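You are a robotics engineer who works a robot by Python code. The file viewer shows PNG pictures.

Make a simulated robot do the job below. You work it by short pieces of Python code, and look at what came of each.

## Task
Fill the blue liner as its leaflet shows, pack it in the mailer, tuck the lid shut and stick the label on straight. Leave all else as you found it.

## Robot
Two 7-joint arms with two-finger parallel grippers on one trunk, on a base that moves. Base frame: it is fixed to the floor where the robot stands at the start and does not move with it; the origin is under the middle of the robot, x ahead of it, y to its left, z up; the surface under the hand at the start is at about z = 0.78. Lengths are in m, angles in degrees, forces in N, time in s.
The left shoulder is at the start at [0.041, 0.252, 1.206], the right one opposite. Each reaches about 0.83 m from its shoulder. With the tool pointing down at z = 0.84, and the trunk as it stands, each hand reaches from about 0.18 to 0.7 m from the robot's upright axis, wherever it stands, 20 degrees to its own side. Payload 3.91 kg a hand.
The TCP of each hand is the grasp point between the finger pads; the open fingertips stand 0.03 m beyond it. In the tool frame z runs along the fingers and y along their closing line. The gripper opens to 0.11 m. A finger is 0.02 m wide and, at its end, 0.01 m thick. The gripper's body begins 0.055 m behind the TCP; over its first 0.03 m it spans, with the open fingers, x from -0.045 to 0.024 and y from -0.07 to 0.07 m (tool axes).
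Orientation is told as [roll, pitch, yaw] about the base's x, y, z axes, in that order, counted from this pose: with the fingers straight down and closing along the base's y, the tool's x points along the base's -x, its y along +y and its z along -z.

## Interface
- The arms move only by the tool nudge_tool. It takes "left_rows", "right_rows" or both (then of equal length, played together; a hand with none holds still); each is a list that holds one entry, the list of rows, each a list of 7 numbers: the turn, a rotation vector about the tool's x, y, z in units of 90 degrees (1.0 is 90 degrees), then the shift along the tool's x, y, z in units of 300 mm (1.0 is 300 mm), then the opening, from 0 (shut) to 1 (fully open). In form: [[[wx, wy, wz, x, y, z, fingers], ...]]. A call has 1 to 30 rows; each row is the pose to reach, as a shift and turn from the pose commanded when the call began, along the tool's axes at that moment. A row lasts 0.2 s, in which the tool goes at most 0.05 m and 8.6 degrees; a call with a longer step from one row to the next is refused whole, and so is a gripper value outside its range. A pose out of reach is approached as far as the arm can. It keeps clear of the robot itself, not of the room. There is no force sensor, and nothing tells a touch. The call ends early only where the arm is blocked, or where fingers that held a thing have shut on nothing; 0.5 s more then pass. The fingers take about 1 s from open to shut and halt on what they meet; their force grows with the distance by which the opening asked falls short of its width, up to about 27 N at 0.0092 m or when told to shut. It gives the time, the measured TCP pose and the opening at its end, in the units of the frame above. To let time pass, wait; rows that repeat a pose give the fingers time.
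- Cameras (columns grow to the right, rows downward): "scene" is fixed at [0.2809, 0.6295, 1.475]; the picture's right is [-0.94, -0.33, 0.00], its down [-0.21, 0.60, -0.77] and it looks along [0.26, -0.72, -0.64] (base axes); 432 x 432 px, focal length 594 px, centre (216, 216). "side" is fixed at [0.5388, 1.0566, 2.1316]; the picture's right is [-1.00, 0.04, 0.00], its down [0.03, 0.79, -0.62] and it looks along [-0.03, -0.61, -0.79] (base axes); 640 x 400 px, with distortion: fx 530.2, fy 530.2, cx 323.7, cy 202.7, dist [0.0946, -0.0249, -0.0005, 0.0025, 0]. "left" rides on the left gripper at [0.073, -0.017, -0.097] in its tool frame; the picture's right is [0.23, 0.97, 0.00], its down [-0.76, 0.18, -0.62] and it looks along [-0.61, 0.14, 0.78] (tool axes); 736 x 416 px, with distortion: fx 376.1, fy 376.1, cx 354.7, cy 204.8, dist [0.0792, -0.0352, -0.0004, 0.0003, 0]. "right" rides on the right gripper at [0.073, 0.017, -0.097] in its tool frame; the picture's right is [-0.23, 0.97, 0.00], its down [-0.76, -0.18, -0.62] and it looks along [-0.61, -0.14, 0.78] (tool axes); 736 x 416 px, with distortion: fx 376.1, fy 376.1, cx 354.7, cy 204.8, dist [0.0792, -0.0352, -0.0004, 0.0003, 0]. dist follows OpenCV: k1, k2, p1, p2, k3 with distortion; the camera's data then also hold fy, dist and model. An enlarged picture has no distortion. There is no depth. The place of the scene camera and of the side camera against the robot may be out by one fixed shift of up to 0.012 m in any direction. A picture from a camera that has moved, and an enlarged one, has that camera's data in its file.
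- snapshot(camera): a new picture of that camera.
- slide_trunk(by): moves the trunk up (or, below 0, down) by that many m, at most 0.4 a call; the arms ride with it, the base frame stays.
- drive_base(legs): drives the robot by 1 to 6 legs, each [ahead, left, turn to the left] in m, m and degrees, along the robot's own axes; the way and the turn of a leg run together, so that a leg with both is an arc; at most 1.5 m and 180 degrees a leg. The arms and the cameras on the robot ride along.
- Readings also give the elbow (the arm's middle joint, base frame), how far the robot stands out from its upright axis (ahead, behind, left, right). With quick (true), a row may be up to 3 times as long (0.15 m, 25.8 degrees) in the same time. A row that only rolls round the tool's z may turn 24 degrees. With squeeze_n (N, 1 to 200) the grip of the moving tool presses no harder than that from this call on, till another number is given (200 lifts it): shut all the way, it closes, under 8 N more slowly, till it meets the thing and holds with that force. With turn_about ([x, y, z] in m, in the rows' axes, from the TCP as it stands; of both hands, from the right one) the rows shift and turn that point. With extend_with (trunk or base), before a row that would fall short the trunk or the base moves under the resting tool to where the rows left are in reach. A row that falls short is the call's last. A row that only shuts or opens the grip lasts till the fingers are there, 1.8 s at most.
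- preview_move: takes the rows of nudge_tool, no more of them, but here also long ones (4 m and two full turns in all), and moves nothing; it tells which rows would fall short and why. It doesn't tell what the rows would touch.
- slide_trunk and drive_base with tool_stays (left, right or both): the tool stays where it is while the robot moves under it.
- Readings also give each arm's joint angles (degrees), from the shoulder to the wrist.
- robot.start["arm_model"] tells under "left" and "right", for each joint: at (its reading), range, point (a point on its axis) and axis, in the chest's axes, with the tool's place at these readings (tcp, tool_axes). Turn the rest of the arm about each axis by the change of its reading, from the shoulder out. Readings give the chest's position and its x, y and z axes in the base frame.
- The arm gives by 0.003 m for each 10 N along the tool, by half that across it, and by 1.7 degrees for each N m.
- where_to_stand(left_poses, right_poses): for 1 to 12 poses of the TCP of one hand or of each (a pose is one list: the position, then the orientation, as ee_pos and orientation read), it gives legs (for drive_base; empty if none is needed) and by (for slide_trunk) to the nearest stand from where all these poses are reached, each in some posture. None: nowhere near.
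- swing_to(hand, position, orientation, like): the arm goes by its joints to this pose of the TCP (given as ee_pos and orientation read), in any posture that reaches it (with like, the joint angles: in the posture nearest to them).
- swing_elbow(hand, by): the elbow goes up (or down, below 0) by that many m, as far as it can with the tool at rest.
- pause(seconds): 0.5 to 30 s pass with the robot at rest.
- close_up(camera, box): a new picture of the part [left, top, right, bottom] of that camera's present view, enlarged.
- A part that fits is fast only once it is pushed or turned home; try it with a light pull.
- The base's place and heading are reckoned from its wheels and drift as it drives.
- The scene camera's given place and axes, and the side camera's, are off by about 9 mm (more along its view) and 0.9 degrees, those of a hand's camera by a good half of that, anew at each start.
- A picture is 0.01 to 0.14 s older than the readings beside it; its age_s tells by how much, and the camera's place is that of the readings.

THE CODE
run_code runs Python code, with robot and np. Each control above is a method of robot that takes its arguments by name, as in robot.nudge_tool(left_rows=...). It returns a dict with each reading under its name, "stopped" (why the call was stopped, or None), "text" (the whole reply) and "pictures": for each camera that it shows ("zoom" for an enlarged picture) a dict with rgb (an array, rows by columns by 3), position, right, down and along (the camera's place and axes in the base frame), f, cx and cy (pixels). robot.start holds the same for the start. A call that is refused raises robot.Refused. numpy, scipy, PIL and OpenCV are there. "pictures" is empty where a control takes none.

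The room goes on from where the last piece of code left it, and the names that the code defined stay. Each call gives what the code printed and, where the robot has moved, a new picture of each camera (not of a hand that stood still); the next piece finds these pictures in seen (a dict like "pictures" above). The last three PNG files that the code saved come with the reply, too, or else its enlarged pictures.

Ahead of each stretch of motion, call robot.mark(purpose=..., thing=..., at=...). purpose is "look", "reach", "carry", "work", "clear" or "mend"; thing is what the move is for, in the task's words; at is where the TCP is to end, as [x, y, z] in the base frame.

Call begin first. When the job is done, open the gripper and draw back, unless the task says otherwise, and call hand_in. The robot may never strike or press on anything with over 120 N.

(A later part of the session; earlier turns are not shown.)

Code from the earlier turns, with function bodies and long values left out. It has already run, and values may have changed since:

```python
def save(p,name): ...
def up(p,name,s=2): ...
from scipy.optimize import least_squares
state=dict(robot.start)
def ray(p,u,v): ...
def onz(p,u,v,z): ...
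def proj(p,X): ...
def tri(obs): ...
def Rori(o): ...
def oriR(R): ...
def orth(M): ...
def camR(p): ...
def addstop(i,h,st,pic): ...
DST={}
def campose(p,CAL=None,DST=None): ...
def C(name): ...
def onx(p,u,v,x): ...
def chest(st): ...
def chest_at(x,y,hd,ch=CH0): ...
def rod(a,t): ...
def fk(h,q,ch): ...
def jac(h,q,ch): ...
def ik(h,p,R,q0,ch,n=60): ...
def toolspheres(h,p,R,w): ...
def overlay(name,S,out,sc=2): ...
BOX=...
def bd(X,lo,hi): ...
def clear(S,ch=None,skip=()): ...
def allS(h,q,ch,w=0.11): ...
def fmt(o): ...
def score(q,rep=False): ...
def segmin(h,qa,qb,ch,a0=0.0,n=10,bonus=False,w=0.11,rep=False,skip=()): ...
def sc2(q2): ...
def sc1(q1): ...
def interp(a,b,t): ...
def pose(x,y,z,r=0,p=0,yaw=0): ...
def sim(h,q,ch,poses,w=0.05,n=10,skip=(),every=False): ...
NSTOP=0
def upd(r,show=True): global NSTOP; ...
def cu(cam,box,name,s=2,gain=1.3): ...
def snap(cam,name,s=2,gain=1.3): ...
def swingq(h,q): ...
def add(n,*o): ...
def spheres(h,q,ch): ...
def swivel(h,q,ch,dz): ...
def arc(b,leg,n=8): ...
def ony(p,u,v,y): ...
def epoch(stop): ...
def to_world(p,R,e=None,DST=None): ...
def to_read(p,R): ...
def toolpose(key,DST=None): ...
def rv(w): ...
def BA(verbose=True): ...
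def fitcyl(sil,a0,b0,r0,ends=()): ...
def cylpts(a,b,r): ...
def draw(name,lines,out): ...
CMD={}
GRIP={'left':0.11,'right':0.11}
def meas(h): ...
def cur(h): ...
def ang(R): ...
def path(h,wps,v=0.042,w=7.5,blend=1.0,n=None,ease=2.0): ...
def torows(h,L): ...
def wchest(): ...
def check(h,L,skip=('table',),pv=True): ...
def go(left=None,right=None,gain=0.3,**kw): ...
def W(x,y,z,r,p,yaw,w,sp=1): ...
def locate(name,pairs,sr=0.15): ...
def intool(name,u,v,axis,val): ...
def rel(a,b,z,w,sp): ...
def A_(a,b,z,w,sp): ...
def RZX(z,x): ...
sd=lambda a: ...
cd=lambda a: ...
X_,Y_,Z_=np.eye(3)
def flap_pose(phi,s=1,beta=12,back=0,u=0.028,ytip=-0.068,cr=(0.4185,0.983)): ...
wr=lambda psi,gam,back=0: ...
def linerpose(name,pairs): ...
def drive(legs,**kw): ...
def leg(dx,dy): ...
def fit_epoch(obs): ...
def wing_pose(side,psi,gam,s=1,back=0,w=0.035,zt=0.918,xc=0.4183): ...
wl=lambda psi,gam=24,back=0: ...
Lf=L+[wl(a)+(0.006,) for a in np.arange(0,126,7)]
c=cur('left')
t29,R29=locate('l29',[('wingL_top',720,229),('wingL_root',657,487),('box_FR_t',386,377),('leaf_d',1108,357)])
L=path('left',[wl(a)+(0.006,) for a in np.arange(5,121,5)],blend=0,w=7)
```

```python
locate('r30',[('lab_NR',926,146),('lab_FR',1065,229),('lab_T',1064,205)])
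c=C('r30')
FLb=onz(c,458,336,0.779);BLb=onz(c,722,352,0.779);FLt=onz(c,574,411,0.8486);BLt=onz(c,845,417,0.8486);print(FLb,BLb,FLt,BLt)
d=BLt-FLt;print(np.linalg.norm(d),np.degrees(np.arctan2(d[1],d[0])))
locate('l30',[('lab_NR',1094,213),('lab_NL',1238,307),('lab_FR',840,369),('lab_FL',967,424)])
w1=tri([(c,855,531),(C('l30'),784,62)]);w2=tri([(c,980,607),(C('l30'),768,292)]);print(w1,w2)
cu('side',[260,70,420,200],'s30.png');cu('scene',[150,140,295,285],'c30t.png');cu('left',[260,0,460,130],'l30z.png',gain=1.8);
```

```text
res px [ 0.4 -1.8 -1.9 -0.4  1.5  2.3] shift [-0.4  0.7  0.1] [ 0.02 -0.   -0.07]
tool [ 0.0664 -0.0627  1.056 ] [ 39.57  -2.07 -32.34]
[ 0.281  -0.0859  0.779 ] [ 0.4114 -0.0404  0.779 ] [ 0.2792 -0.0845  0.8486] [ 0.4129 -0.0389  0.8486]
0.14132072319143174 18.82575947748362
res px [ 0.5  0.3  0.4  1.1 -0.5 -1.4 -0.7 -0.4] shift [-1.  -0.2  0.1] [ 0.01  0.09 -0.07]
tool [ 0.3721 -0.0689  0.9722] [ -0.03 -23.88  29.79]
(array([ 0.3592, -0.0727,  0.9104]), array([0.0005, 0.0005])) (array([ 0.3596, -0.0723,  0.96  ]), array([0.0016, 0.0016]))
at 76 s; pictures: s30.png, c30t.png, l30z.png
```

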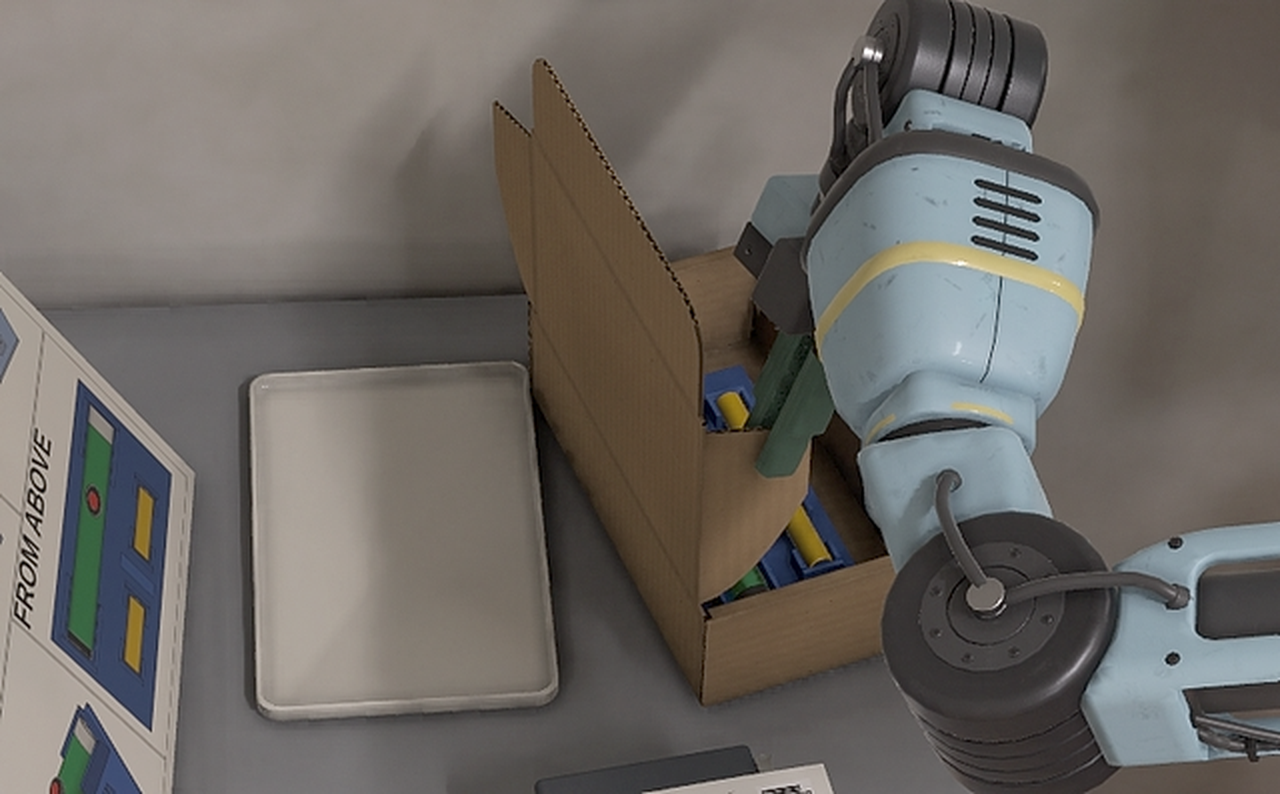

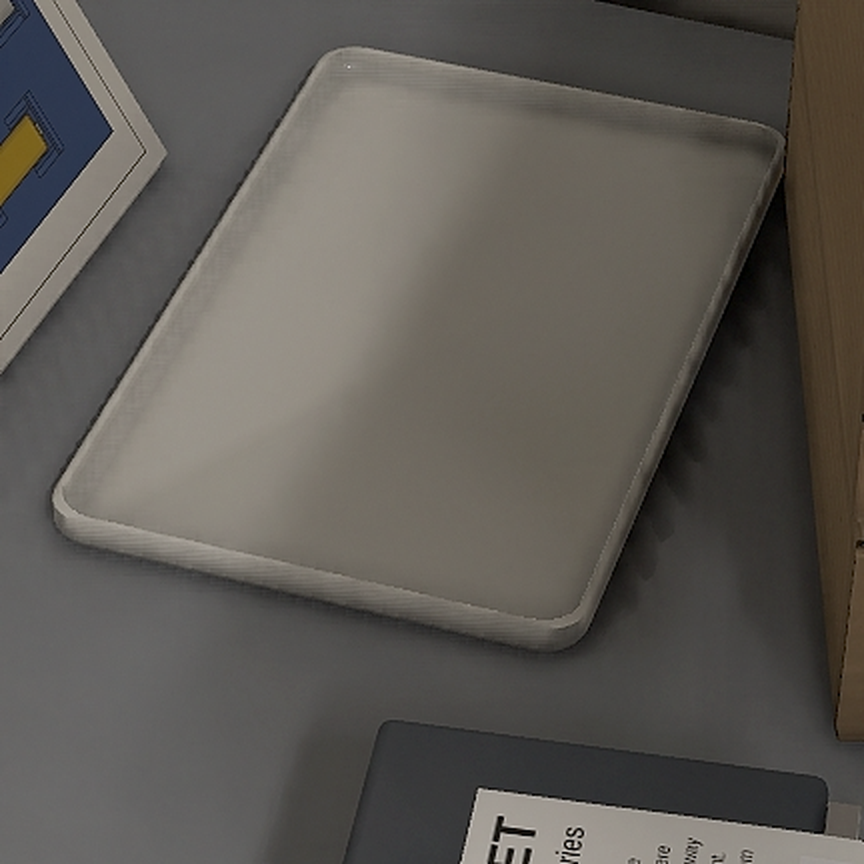

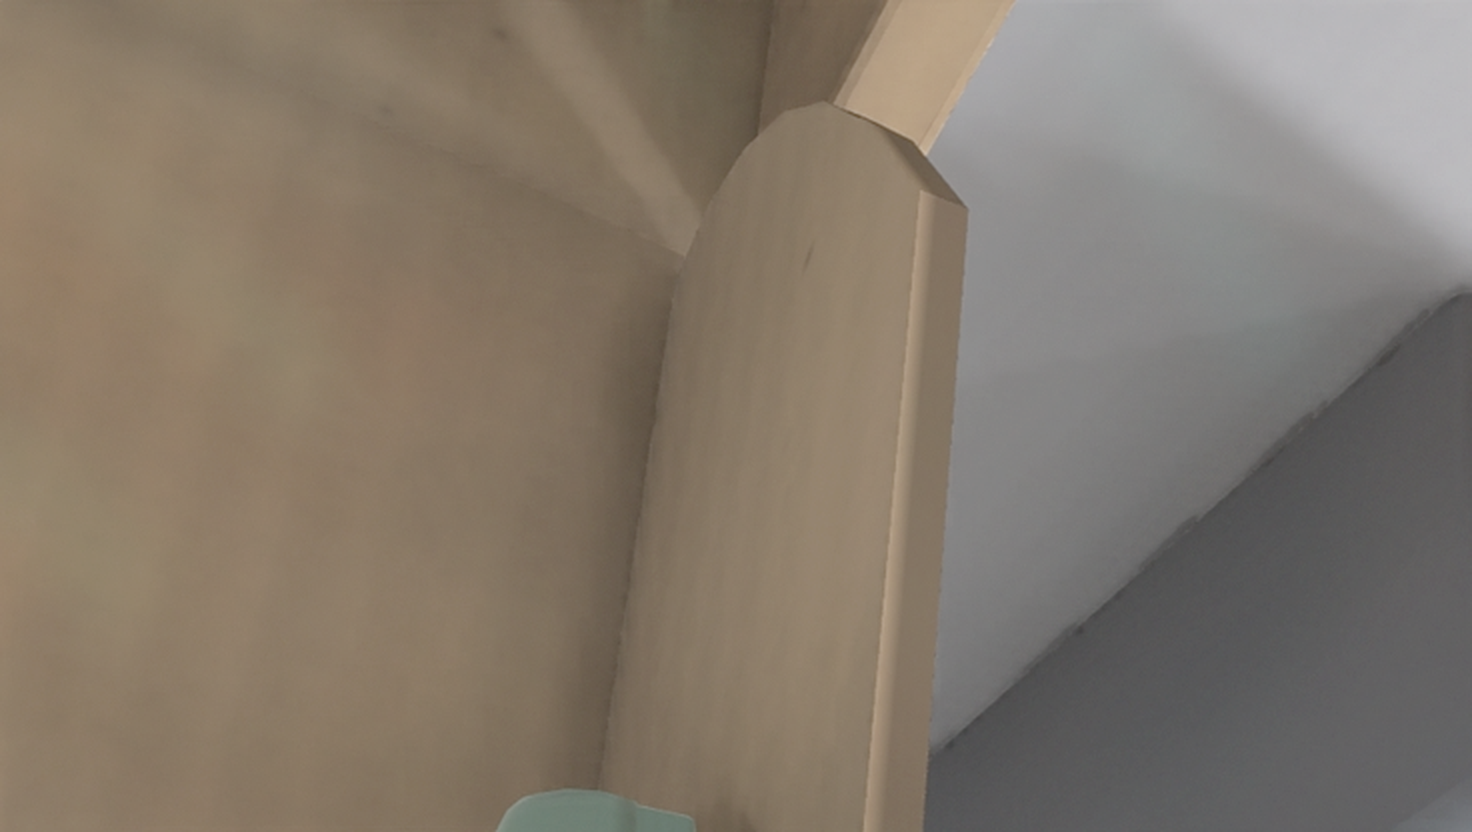

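```python
robot.mark(purpose='clear',thing='lid',at=[0.36,-0.07,1.0])
c=cur('left');tip=c[0]+0.03*c[1][:,2]
Q=rv([0,0,np.radians(-14)]);R=Q@c[1];p=tip+np.array([-0.001,0.004,0])-0.03*R[:,2]
L=[interp(c,(p,R),0.35)+(0.016,),interp(c,(p,R),0.75)+(0.026,),(p,R,0.034)]
go(left=L,gain=0)
snap('left','l31.png');cu('right',[200,100,560,340],'r31.png');cu('side',[260,70,420,200],'s31.png');
```

```text
t 77.3 left at [ 0.3708 -0.0605  0.9725] [  0.  -24.2  16. ] dev mm [-0.1  0.8  1.1] [ 0.1  -0.22  0.05] grip 0.034 q [87.7, 43.3, -72.8, 100.8, 53.2, -105.1, 111.6] el [0.323, 0.2231, 1.1215] chest [-0.1928, 0.0948, 1.2146]
["left joints allow a turn about the tool's z of: [290.0, -70.0]"]
at 77 s; pictures: scene, left, side, l31.png, r31.png, s31.png
```

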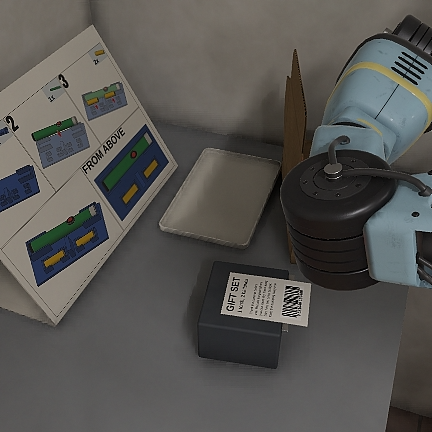

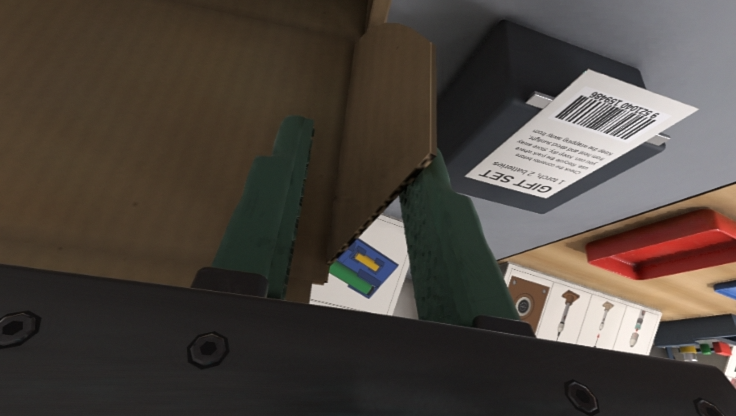

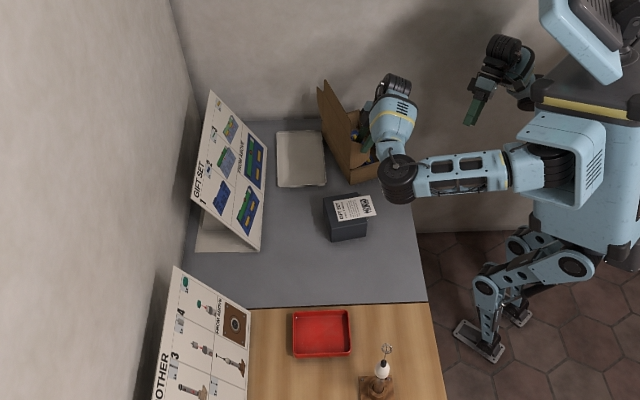

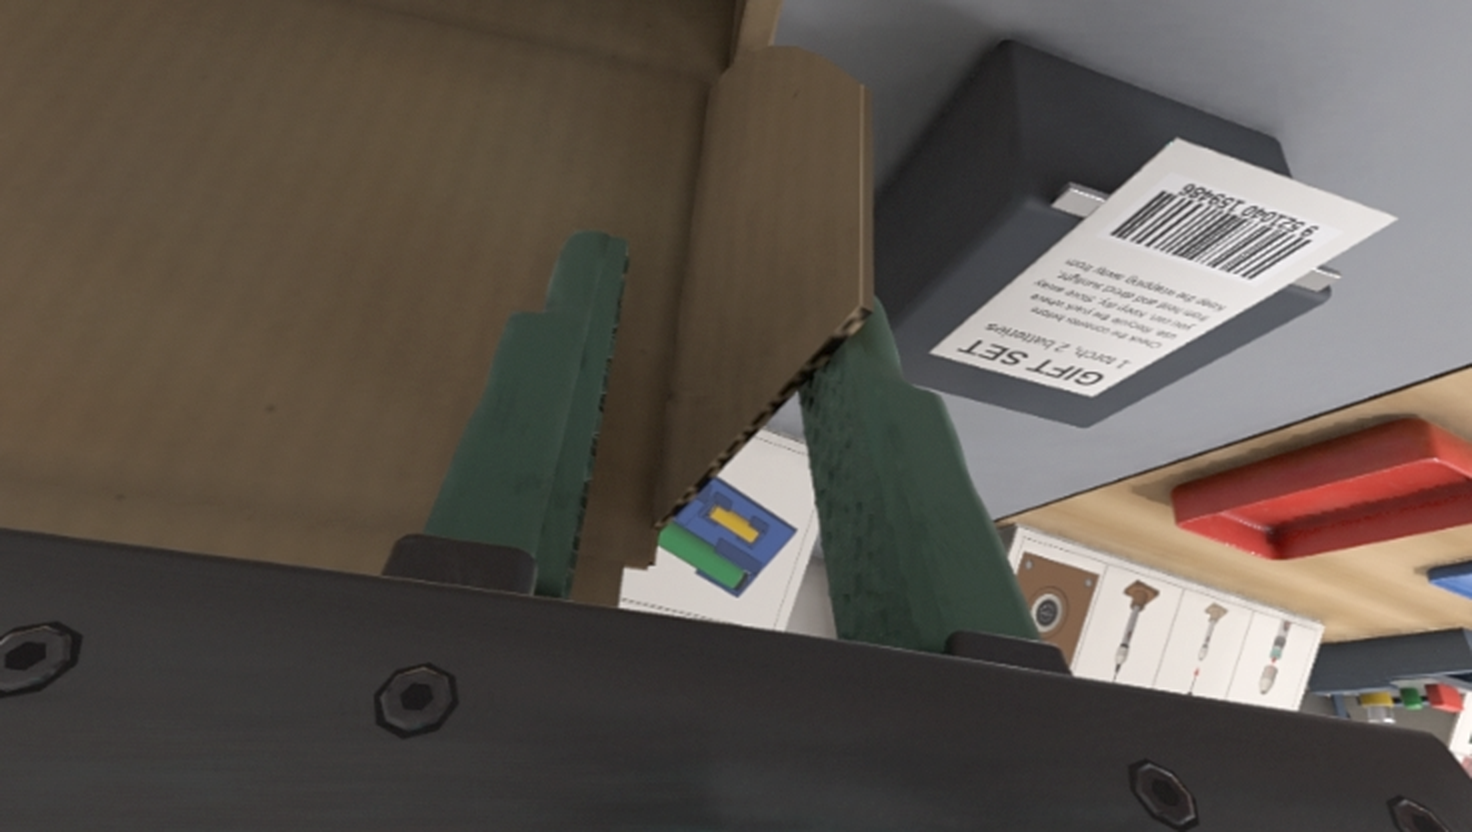

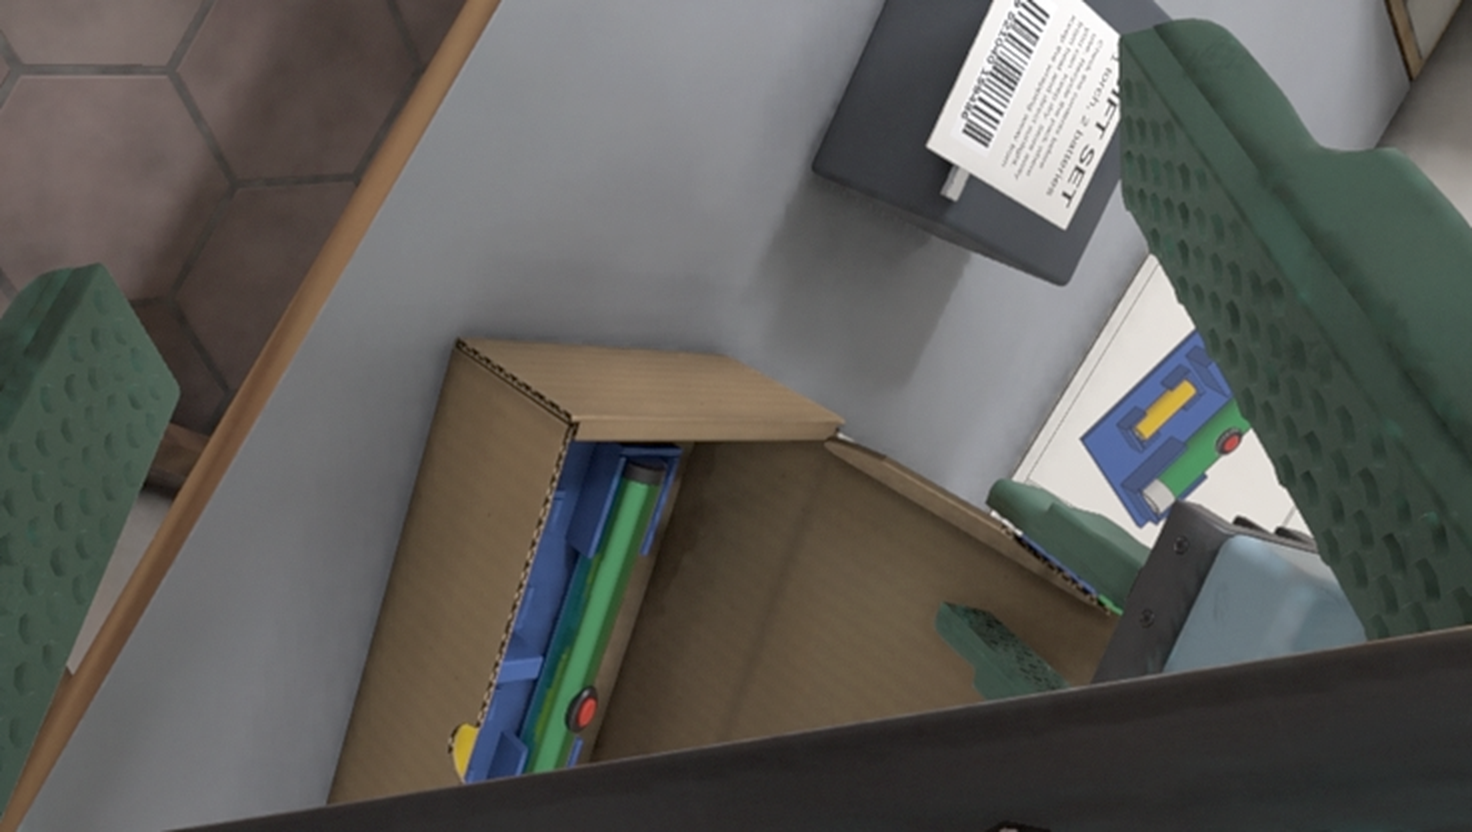

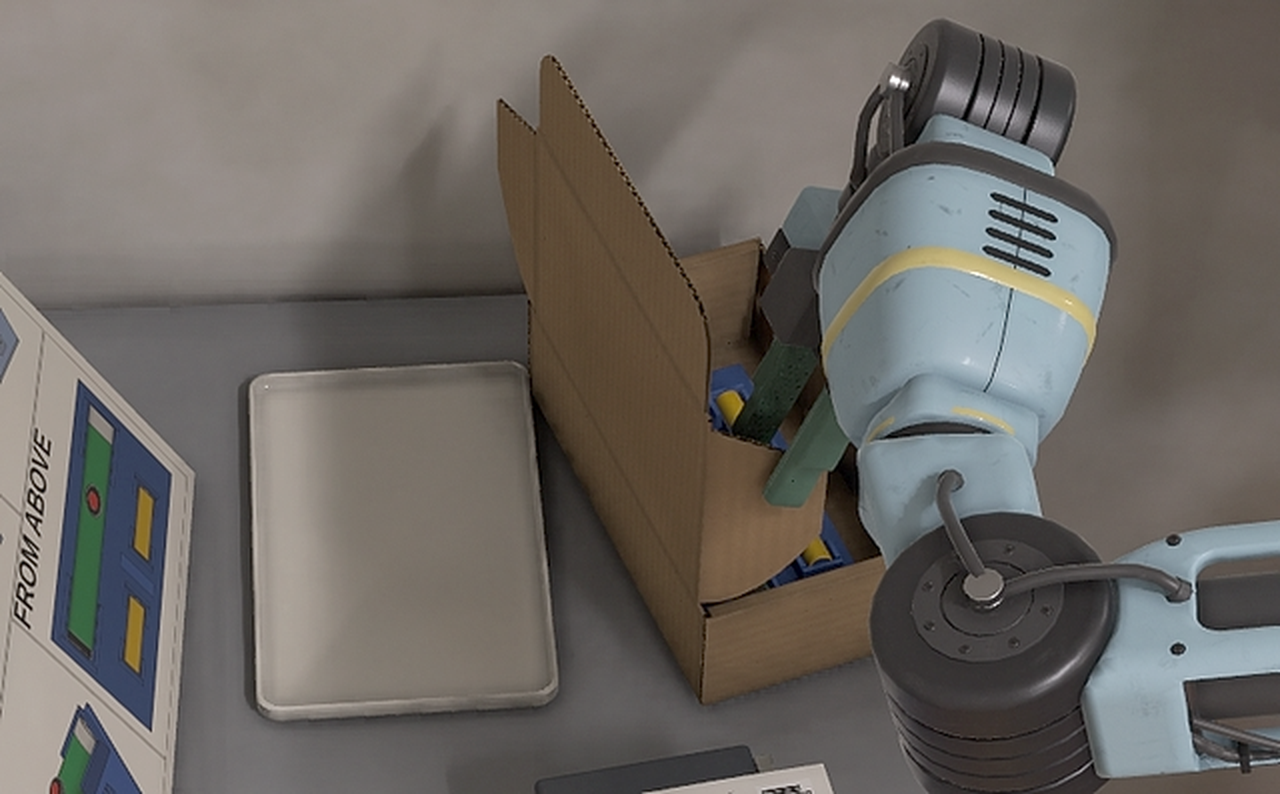

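```python
print(onz(C('l31'),866,309,0.9575),onz(C('l31'),866,85,0.9088),onz(C('l31'),657,527,0.9785))
c=cur('left')
go(left=[c+(0.06,),c+(0.085,)],gain=0)
snap('left','l32.png');cu('right',[200,100,560,340],'r32.png');cu('side',[260,70,420,200],'s32.png');
```

```text
[ 0.354  -0.0462  0.9575] [ 0.3546 -0.0459  0.9088] [ 0.4094 -0.0524  0.9785]
t 78.5 left at [ 0.3714 -0.0616  0.9721] [ -0.  -24.2  15.9] dev mm [ 0.5 -0.3  0.7] [ 0.04 -0.22 -0.09] grip 0.0854 q [87.7, 43.1, -72.7, 100.7, 53.2, -105.2, 111.5] el [0.321, 0.2203, 1.1243] chest [-0.1928, 0.0947, 1.2146]
["left joints allow a turn about the tool's z of: [290.0, -70.0]"]
at 79 s; pictures: scene, left, side, l32.png, r32.png, s32.png
```

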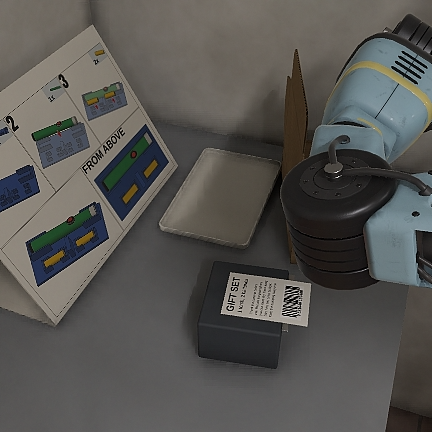

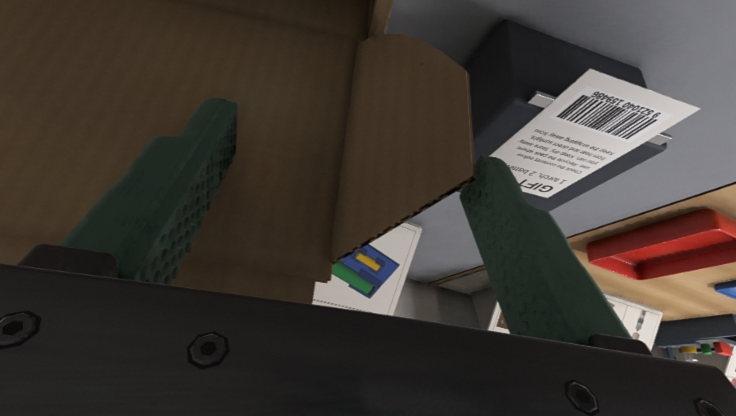

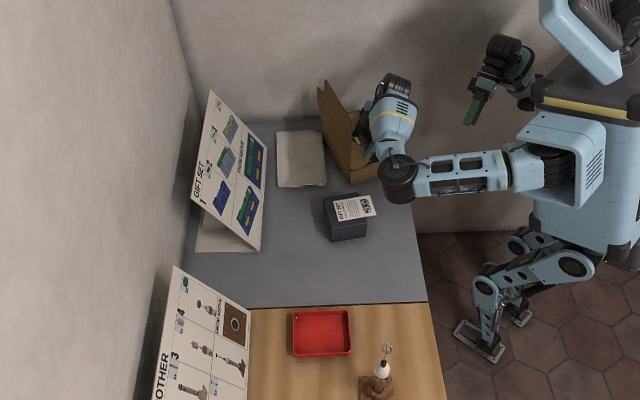

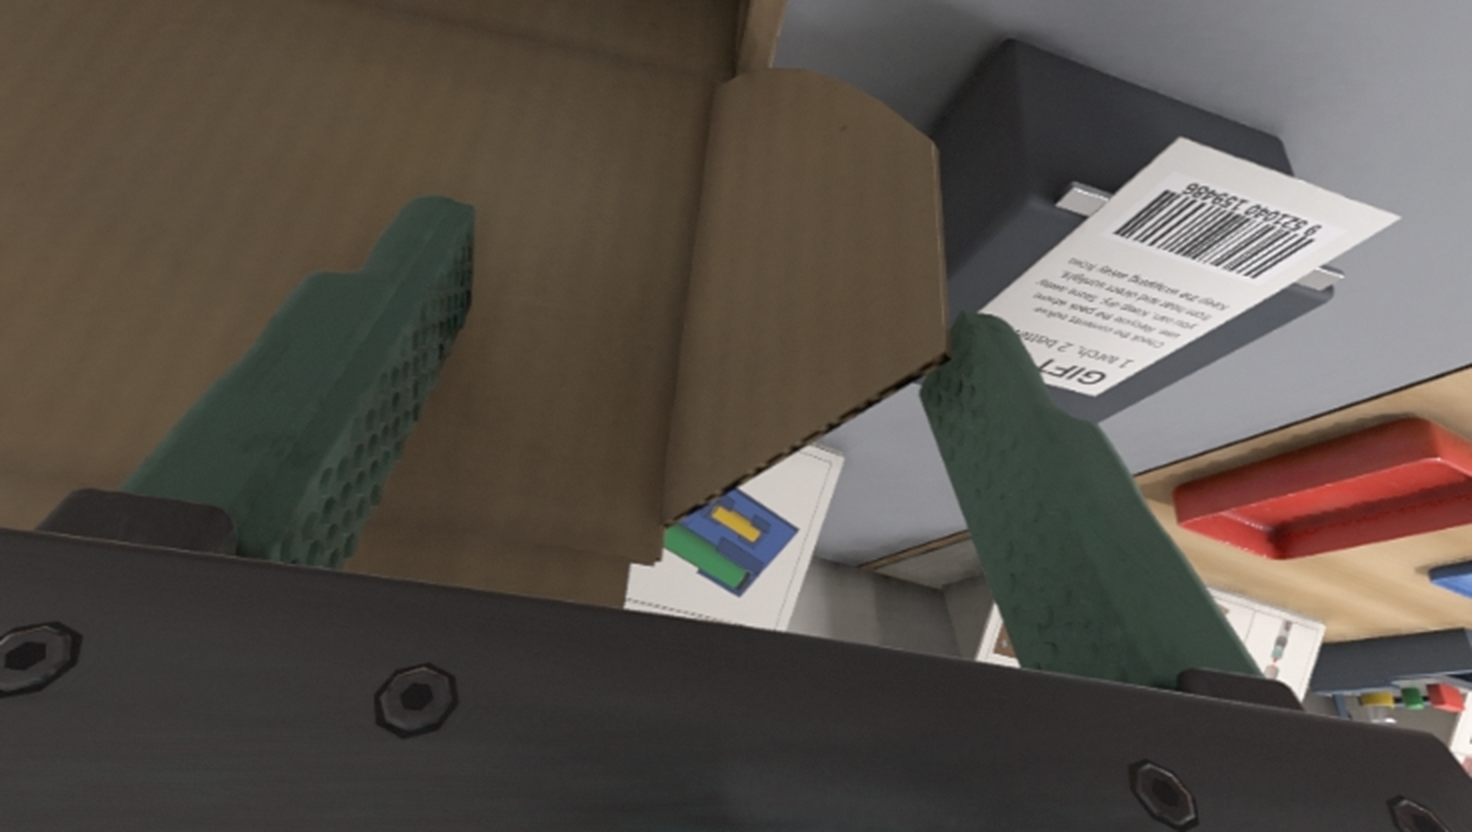

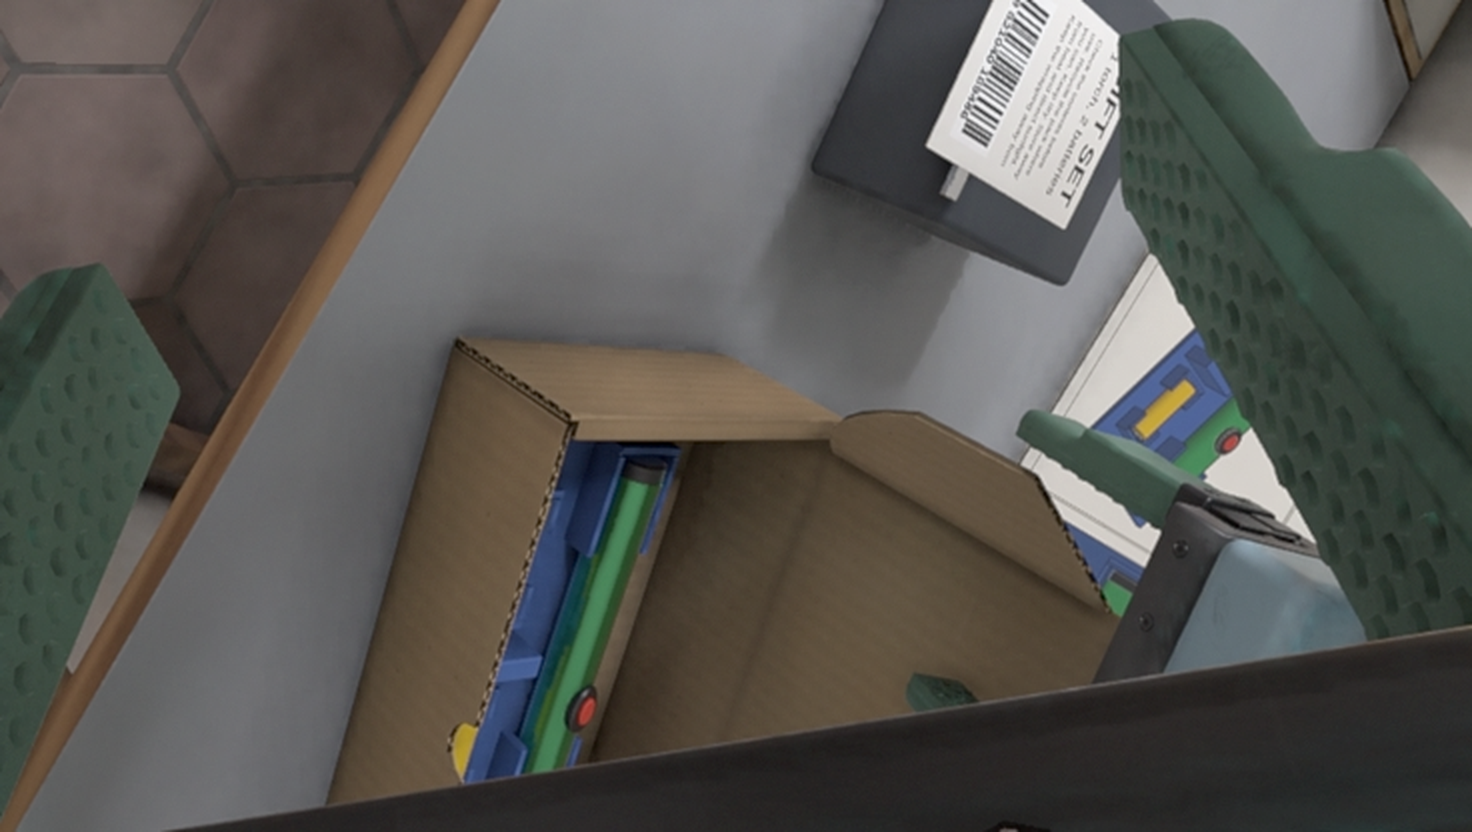

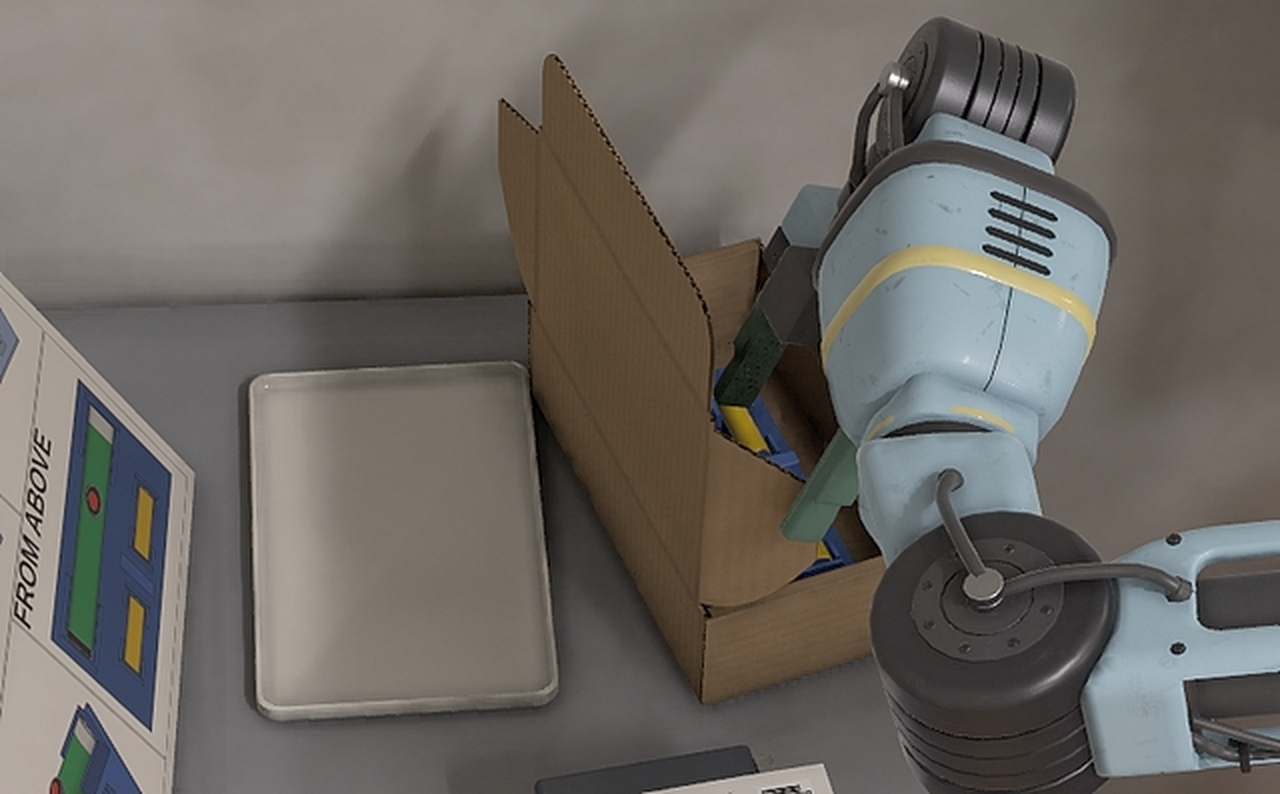

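```python
# mailer model: origin under the middle of the hinge, x toward the back, y to the left
ZH=0.8495;ZT=0.8486;ZB=0.779
def mailer(m):
    x,y,yaw,th,pl,pr,ph=m;Q=rv([0,0,np.radians(yaw)]);o=np.array([x,y,0])
    s=np.array([-cd(th),0,sd(th)]);n=np.array([-sd(th),0,-cd(th)]);Hh=np.array([0,0,ZH]);K={}
    for a,xx in(('B',0.0013),('F',-0.1393)):
        for b,yy in(('L',0.1258),('R',-0.1258)):
            K[a+b+'b']=np.array([xx,yy,ZB]);K[a+b+'t']=np.array([xx,yy,ZT]);K[a+b+'i']=np.array([xx+(0.003 if a=='F' else -0.003),np.sign(yy)*0.1167,ZT])
    for b,sg,ps in(('L',1,pl),('R',-1,pr)):
        w=sg*cd(ps)*Y_+sd(ps)*n;r=Hh+sg*0.1137*Y_
        for nm,ss,ww in(('0',0,0.002),('1',0.011,0.025),('2',0.030,0.043),('c',0.059,0.0604),('t',0.1075,0.0604),('r',0.129,0.003)): K['w'+b+nm]=r+ss*s+ww*w
        K['h'+b]=r;K['c'+b]=Hh+sg*0.116*Y_+0.135*s
        u=cd(ph)*s+sd(ph)*n
        for nm,yy,uu in(('0',0.112,0),('1',0.1117,0.040),('2',0.1075,0.051),('3',0.099,0.059),('4',0.085,0.0618)): K['f'+b+nm]=Hh+0.135*s+sg*yy*Y_+uu*u
    return {k:o+Q@v for k,v in K.items()}
ML=['BLb FLb FRb BRb BLb','BLt FLt FRt BRt BLt','BLi FLi FRi BRi','BLb BLt','FLb FLt','FRb FRt','BRb BRt','hL cL cR hR','wL0 wL1 wL2 wLc wLt wLr','wR0 wR1 wR2 wRc wRt wRr','fL0 fL1 fL2 fL3 fL4 fR4 fR3 fR2 fR1 fR0']
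def drawm(name,m,out):
    K=mailer(m);c=C(name);Ls=[]
    for l in ML:
        pts=np.array([K[k] for k in l.split()])
        for a,b in zip(pts[:-1],pts[1:]):
            S=a+(b-a)*np.linspace(0,1,12)[:,None];d=S-c['position'];ok=(d@c['along'])/np.linalg.norm(d,axis=1)>0.6
            if ok.sum()>1:Ls.append(S[ok])
    draw(name,Ls,out)
def fitm(m0,obs,free=range(7)):
    m0=np.array(m0,float);free=list(free);cs={n:C(n) for n,_,_,_ in obs}
    def res(x):
        m=m0.copy();m[free]=x;K=mailer(m)
        return np.concatenate([proj(cs[n],K[k])[0]-[u,v] for n,k,u,v in obs]+[(m-m0)*[1,1,.001,.001,.001,.001,.001]])
    s=least_squares(res,m0[free],x_scale=np.array([.001,.001,1,1,1,1,1])[free],loss='soft_l1',f_scale=2);m=m0.copy();m[free]=s.x
    print('res',s.fun[:-7].round(0),'\nmailer',m);return m
M0=np.array([0.4187,-0.1555,0.2,90,0,0,0])
DST[(NSTOP,'right')]=np.zeros(6)
locate('r32',[('lab_NR',926,146),('lab_FR',1065,229),('lab_T',1064,205)])
locate('l32',[('lab_NR',1180,137),('lab_NL',1402,217),('lab_FL',1096,395)])
M=fitm([0.45,-0.16,19,90,48,0,0],[('r32','FLb',458,339),('r32','FLt',574,417),('r32','BLb',722,355),('s32','BLb',703,703),('s32','BLt',708,617),('s32','FRt',759,239),('s32','wRt',501,98),('r32','wLt',1036,476),('r32','wLc',920,413),('l32','wLt',948,355),('l32','wLc',937,148),('l32','wLr',668,523),('l32','cL',661,563)],free=[0,1,2,3,4])
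drawm('s32',M,'a.png');drawm('s30',M,'b.png');drawm('c29',M0,'c.png')
```

```text
res px [ 0.4 -1.8 -1.9 -0.4  1.5  2.3] shift [-0.4  0.6  0.1] [ 0.02  0.   -0.07]
tool [ 0.0665 -0.0627  1.056 ] [ 39.57  -2.07 -32.34]
res px [ 1.   0.4  0.5  0.1 -2.4 -0.8] shift [-0.6 -0.9 -0.1] [-0.04  0.05 -0.12]
tool [ 0.3704 -0.0621  0.9717] [ -0.09 -24.18  15.92]
res [-5. -4. -3. -1.  0. -1. -6.  4. -6.  4. -1.  0. -0. -3. -1. -2. -5. -3.  3.  2. -1. -2. -5.  9. -2.  3.] 
mailer [ 0.4515 -0.1606 18.7987 88.3559 45.7133  0.      0.    ]
at 79 s; pictures: a.png, b.png, c.png
```

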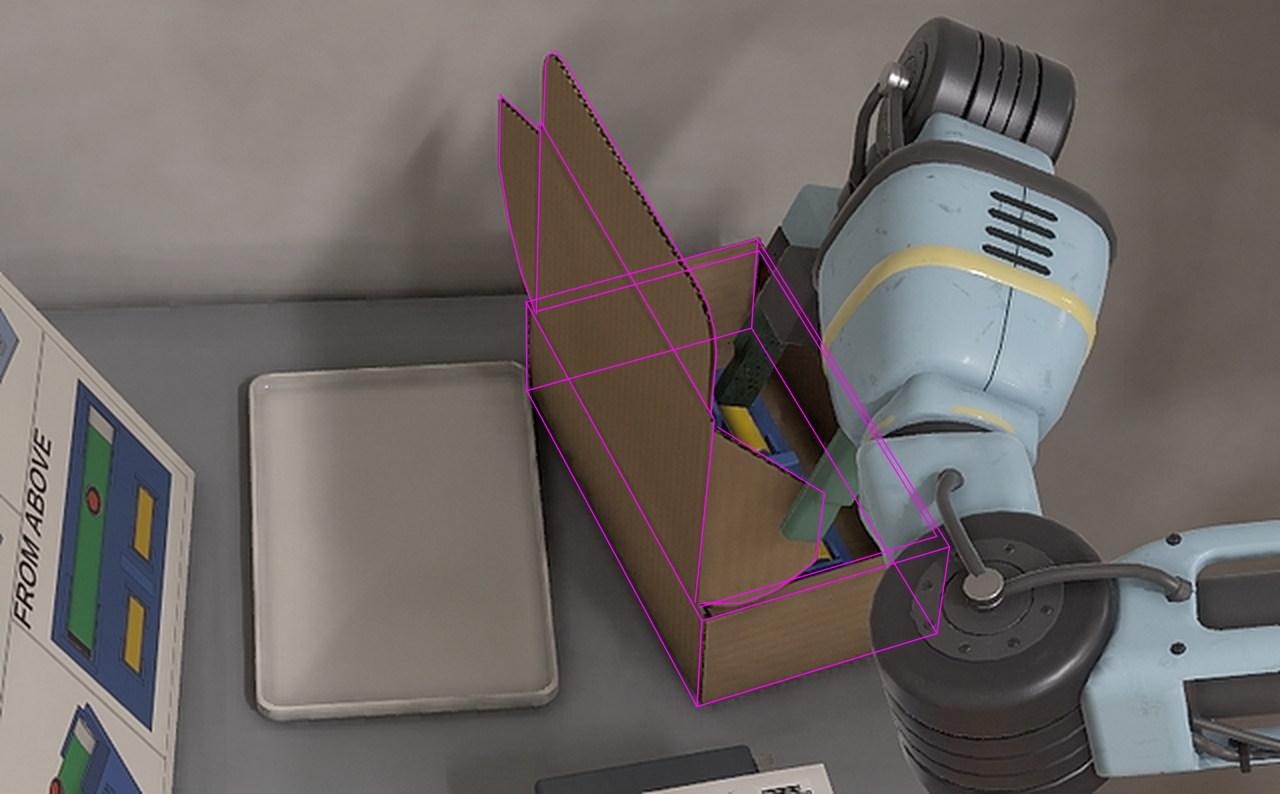

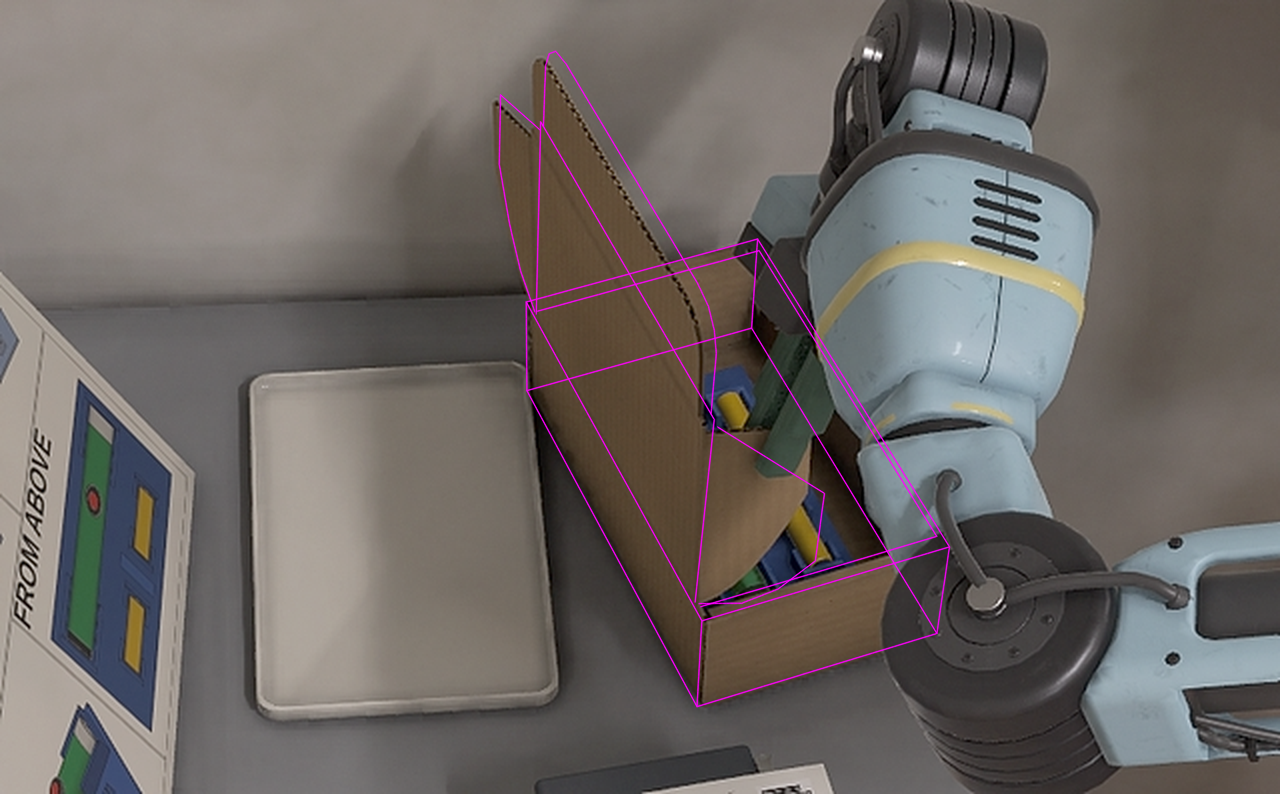

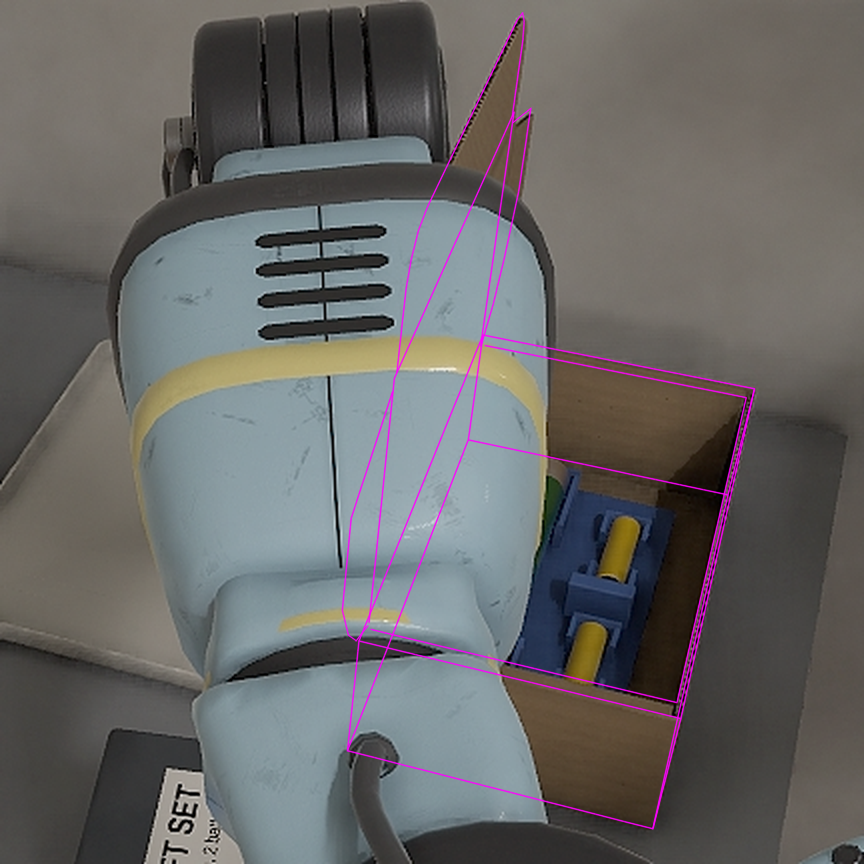

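```python
print('disp',[onz(C('c0_lab'),u,v,0.854) for u,v in[(640,217),(100,149),(683,253),(632,655)]],onz(C('r2_lab'),840,165,0.854),onz(C('r1_liner'),805,466,0.854))
def msamples(m):
    K=mailer(m);S=[]
    def quad(a,b,c,d,n1,n2):
        for u in np.linspace(0,1,n1):
            for v in np.linspace(0,1,n2): S.append((1-u)*((1-v)*K[a]+v*K[b])+u*((1-v)*K[d]+v*K[c]))
    G={}
    quad('hL','cL','cR','hR',30,18);G['lid']=np.array(S);S=[]
    quad('fL0','fL1','fR1','fR0',30,7);quad('fL1','fL2','fR2','fR1',30,3);quad('fL2','fL3','fR3','fR2',30,3);quad('fL3','fL4','fR4','fR3',30,2);G['flap']=np.array(S)
    for b in 'LR':
        S=[];quad('w'+b+'0','w'+b+'r','w'+b+'t','w'+b+'c',10,16);quad('w'+b+'0','w'+b+'1','w'+b+'2','w'+b+'c',8,3);G['wing'+b]=np.array(S)
    S=[]
    for a,b in(('BL','FL'),('FL','FR'),('FR','BR'),('BR','BL')):quad(a+'b',a+'t',b+'t',b+'b',35,8)
    G['walls']=np.array(S);return G
for k in('lid','wings','box'):BOX.pop(k,None)
BOX['disp']=([0.372,0.04,0.77],[0.497,0.18,0.855]);BOX['label']=([0.347,0.058,0.853],[0.4,0.14,0.856])
def mclear(S,G):
    X=np.array([s[0] for s in S]);r=np.array([s[1] for s in S])
    return {k:(np.linalg.norm(X[:,None]-g[None],axis=2)-r[:,None]).min() for k,g in G.items()}
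def sim2(Ls,ms,q=None,ch=None,skip=(),lim=0.035,label=''):
    """Ls: {hand:rows}; ms: mailer state or list of them"""
    ch=wchest() if ch is None else ch
    q={h:np.array(state[h+'_joint angles']) for h in('left','right')} if q is None else dict(q)
    N=max(len(L) for L in Ls.values());ms=[ms]*N if np.ndim(ms)==1 else ms;out={h:{} for h in Ls};em={h:0 for h in Ls};aa=1;last=None;w={'left':GRIP['left'],'right':GRIP['right']}
    for i in range(N):
        m=ms[min(i,len(ms)-1)]
        if last is None or not np.allclose(m,last):G=msamples(m);last=m
        for h,L in Ls.items():
            p,R,w[h]=L[min(i,len(L)-1)];q[h],e=ik(h,p,R,q[h],ch);em[h]=max(em[h],e);S=allS(h,q[h],ch,w[h])
            for k,v in {**clear(S,ch),**mclear(S,G)}.items():
                if k not in skip and v<out[h].get(k,(1,))[0]:out[h][k]=(v,i)
        A=allS('left',q['left'],ch,w['left']);B=allS('right',q['right'],ch,w['right']);aa=min(aa,min(np.linalg.norm(a[0]-b[0])-a[1]-b[1] for a in A for b in B))
    for h in Ls: print(label,h,len(Ls[h]),q[h].round(0),'el',fk(h,q[h],ch)[2][3].round(3),'e%.3f'%em[h],' '.join('%s %.3f@%d'%(k,v,i) for k,(v,i) in out[h].items() if v<lim),'arms %.3f'%aa)
    return q
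def pathfrom(a,wps,**kw):
    CMD['tmp']=to_read(a[0],a[1]);GRIP['tmp']=a[2];return path('tmp',wps,**kw)
def inbox(m,p,R):
    Q=rv([0,0,np.radians(m[2])]);return np.array([m[0],m[1],0])+Q@p,Q@R
def wall_pose(m,up=0,gam=14):
    R=Rori([0,-gam,0]);return inbox(m,np.array([-0.108,0.1213,0.827+up])-0.03*R[:,2],R)
M1=M.copy();M1[:3]=[0.417,-0.122,0]
c=cur('left')
L1=path('left',[(c[0]+[-0.012,-0.003,0.022],c[1],0.085,0.6),(wall_pose(M,0.115)[0],interp(c,wall_pose(M),0.6)[1],0.06),wall_pose(M,0.04)+(0.032,),wall_pose(M)+(0.03,0.5)])
q=sim2({'left':L1},M)
ms=[M+(M1-M)*t for t in np.linspace(0,1,7)[1:]]
L2=[wall_pose(m)+(0.009,) for m in ms]
q=sim2({'left':L2},ms,q)
```

```text
disp [array([0.3954, 0.0443, 0.854 ]), array([0.5019, 0.0635, 0.854 ]), array([0.385 , 0.0508, 0.854 ]), array([0.3688, 0.149 , 0.854 ])] [0.3757 0.1598 0.854 ] [0.481  0.1777 0.854 ]
 left 9 [ 76.  37. -74.  97.  52. -95. 120.] el [0.295 0.208 1.064] e0.000 lid 0.028@0 wingL 0.004@1 walls 0.006@7 arms 0.108
 left 6 [ 73.  54. -77. 114.  51. -88. 105.] el [0.304 0.301 1.085] e0.000 walls -0.004@5 arms 0.098
at 79 s; pictures: none, as the robot has not moved
```

```python
import inspect
cu('side',[260,70,420,200],'a.png')
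cu('scene',[200,50,432,330],'b.png')
snap('right','c.png')
```

```text
at 79 s; pictures: a.png, b.png, c.png
```

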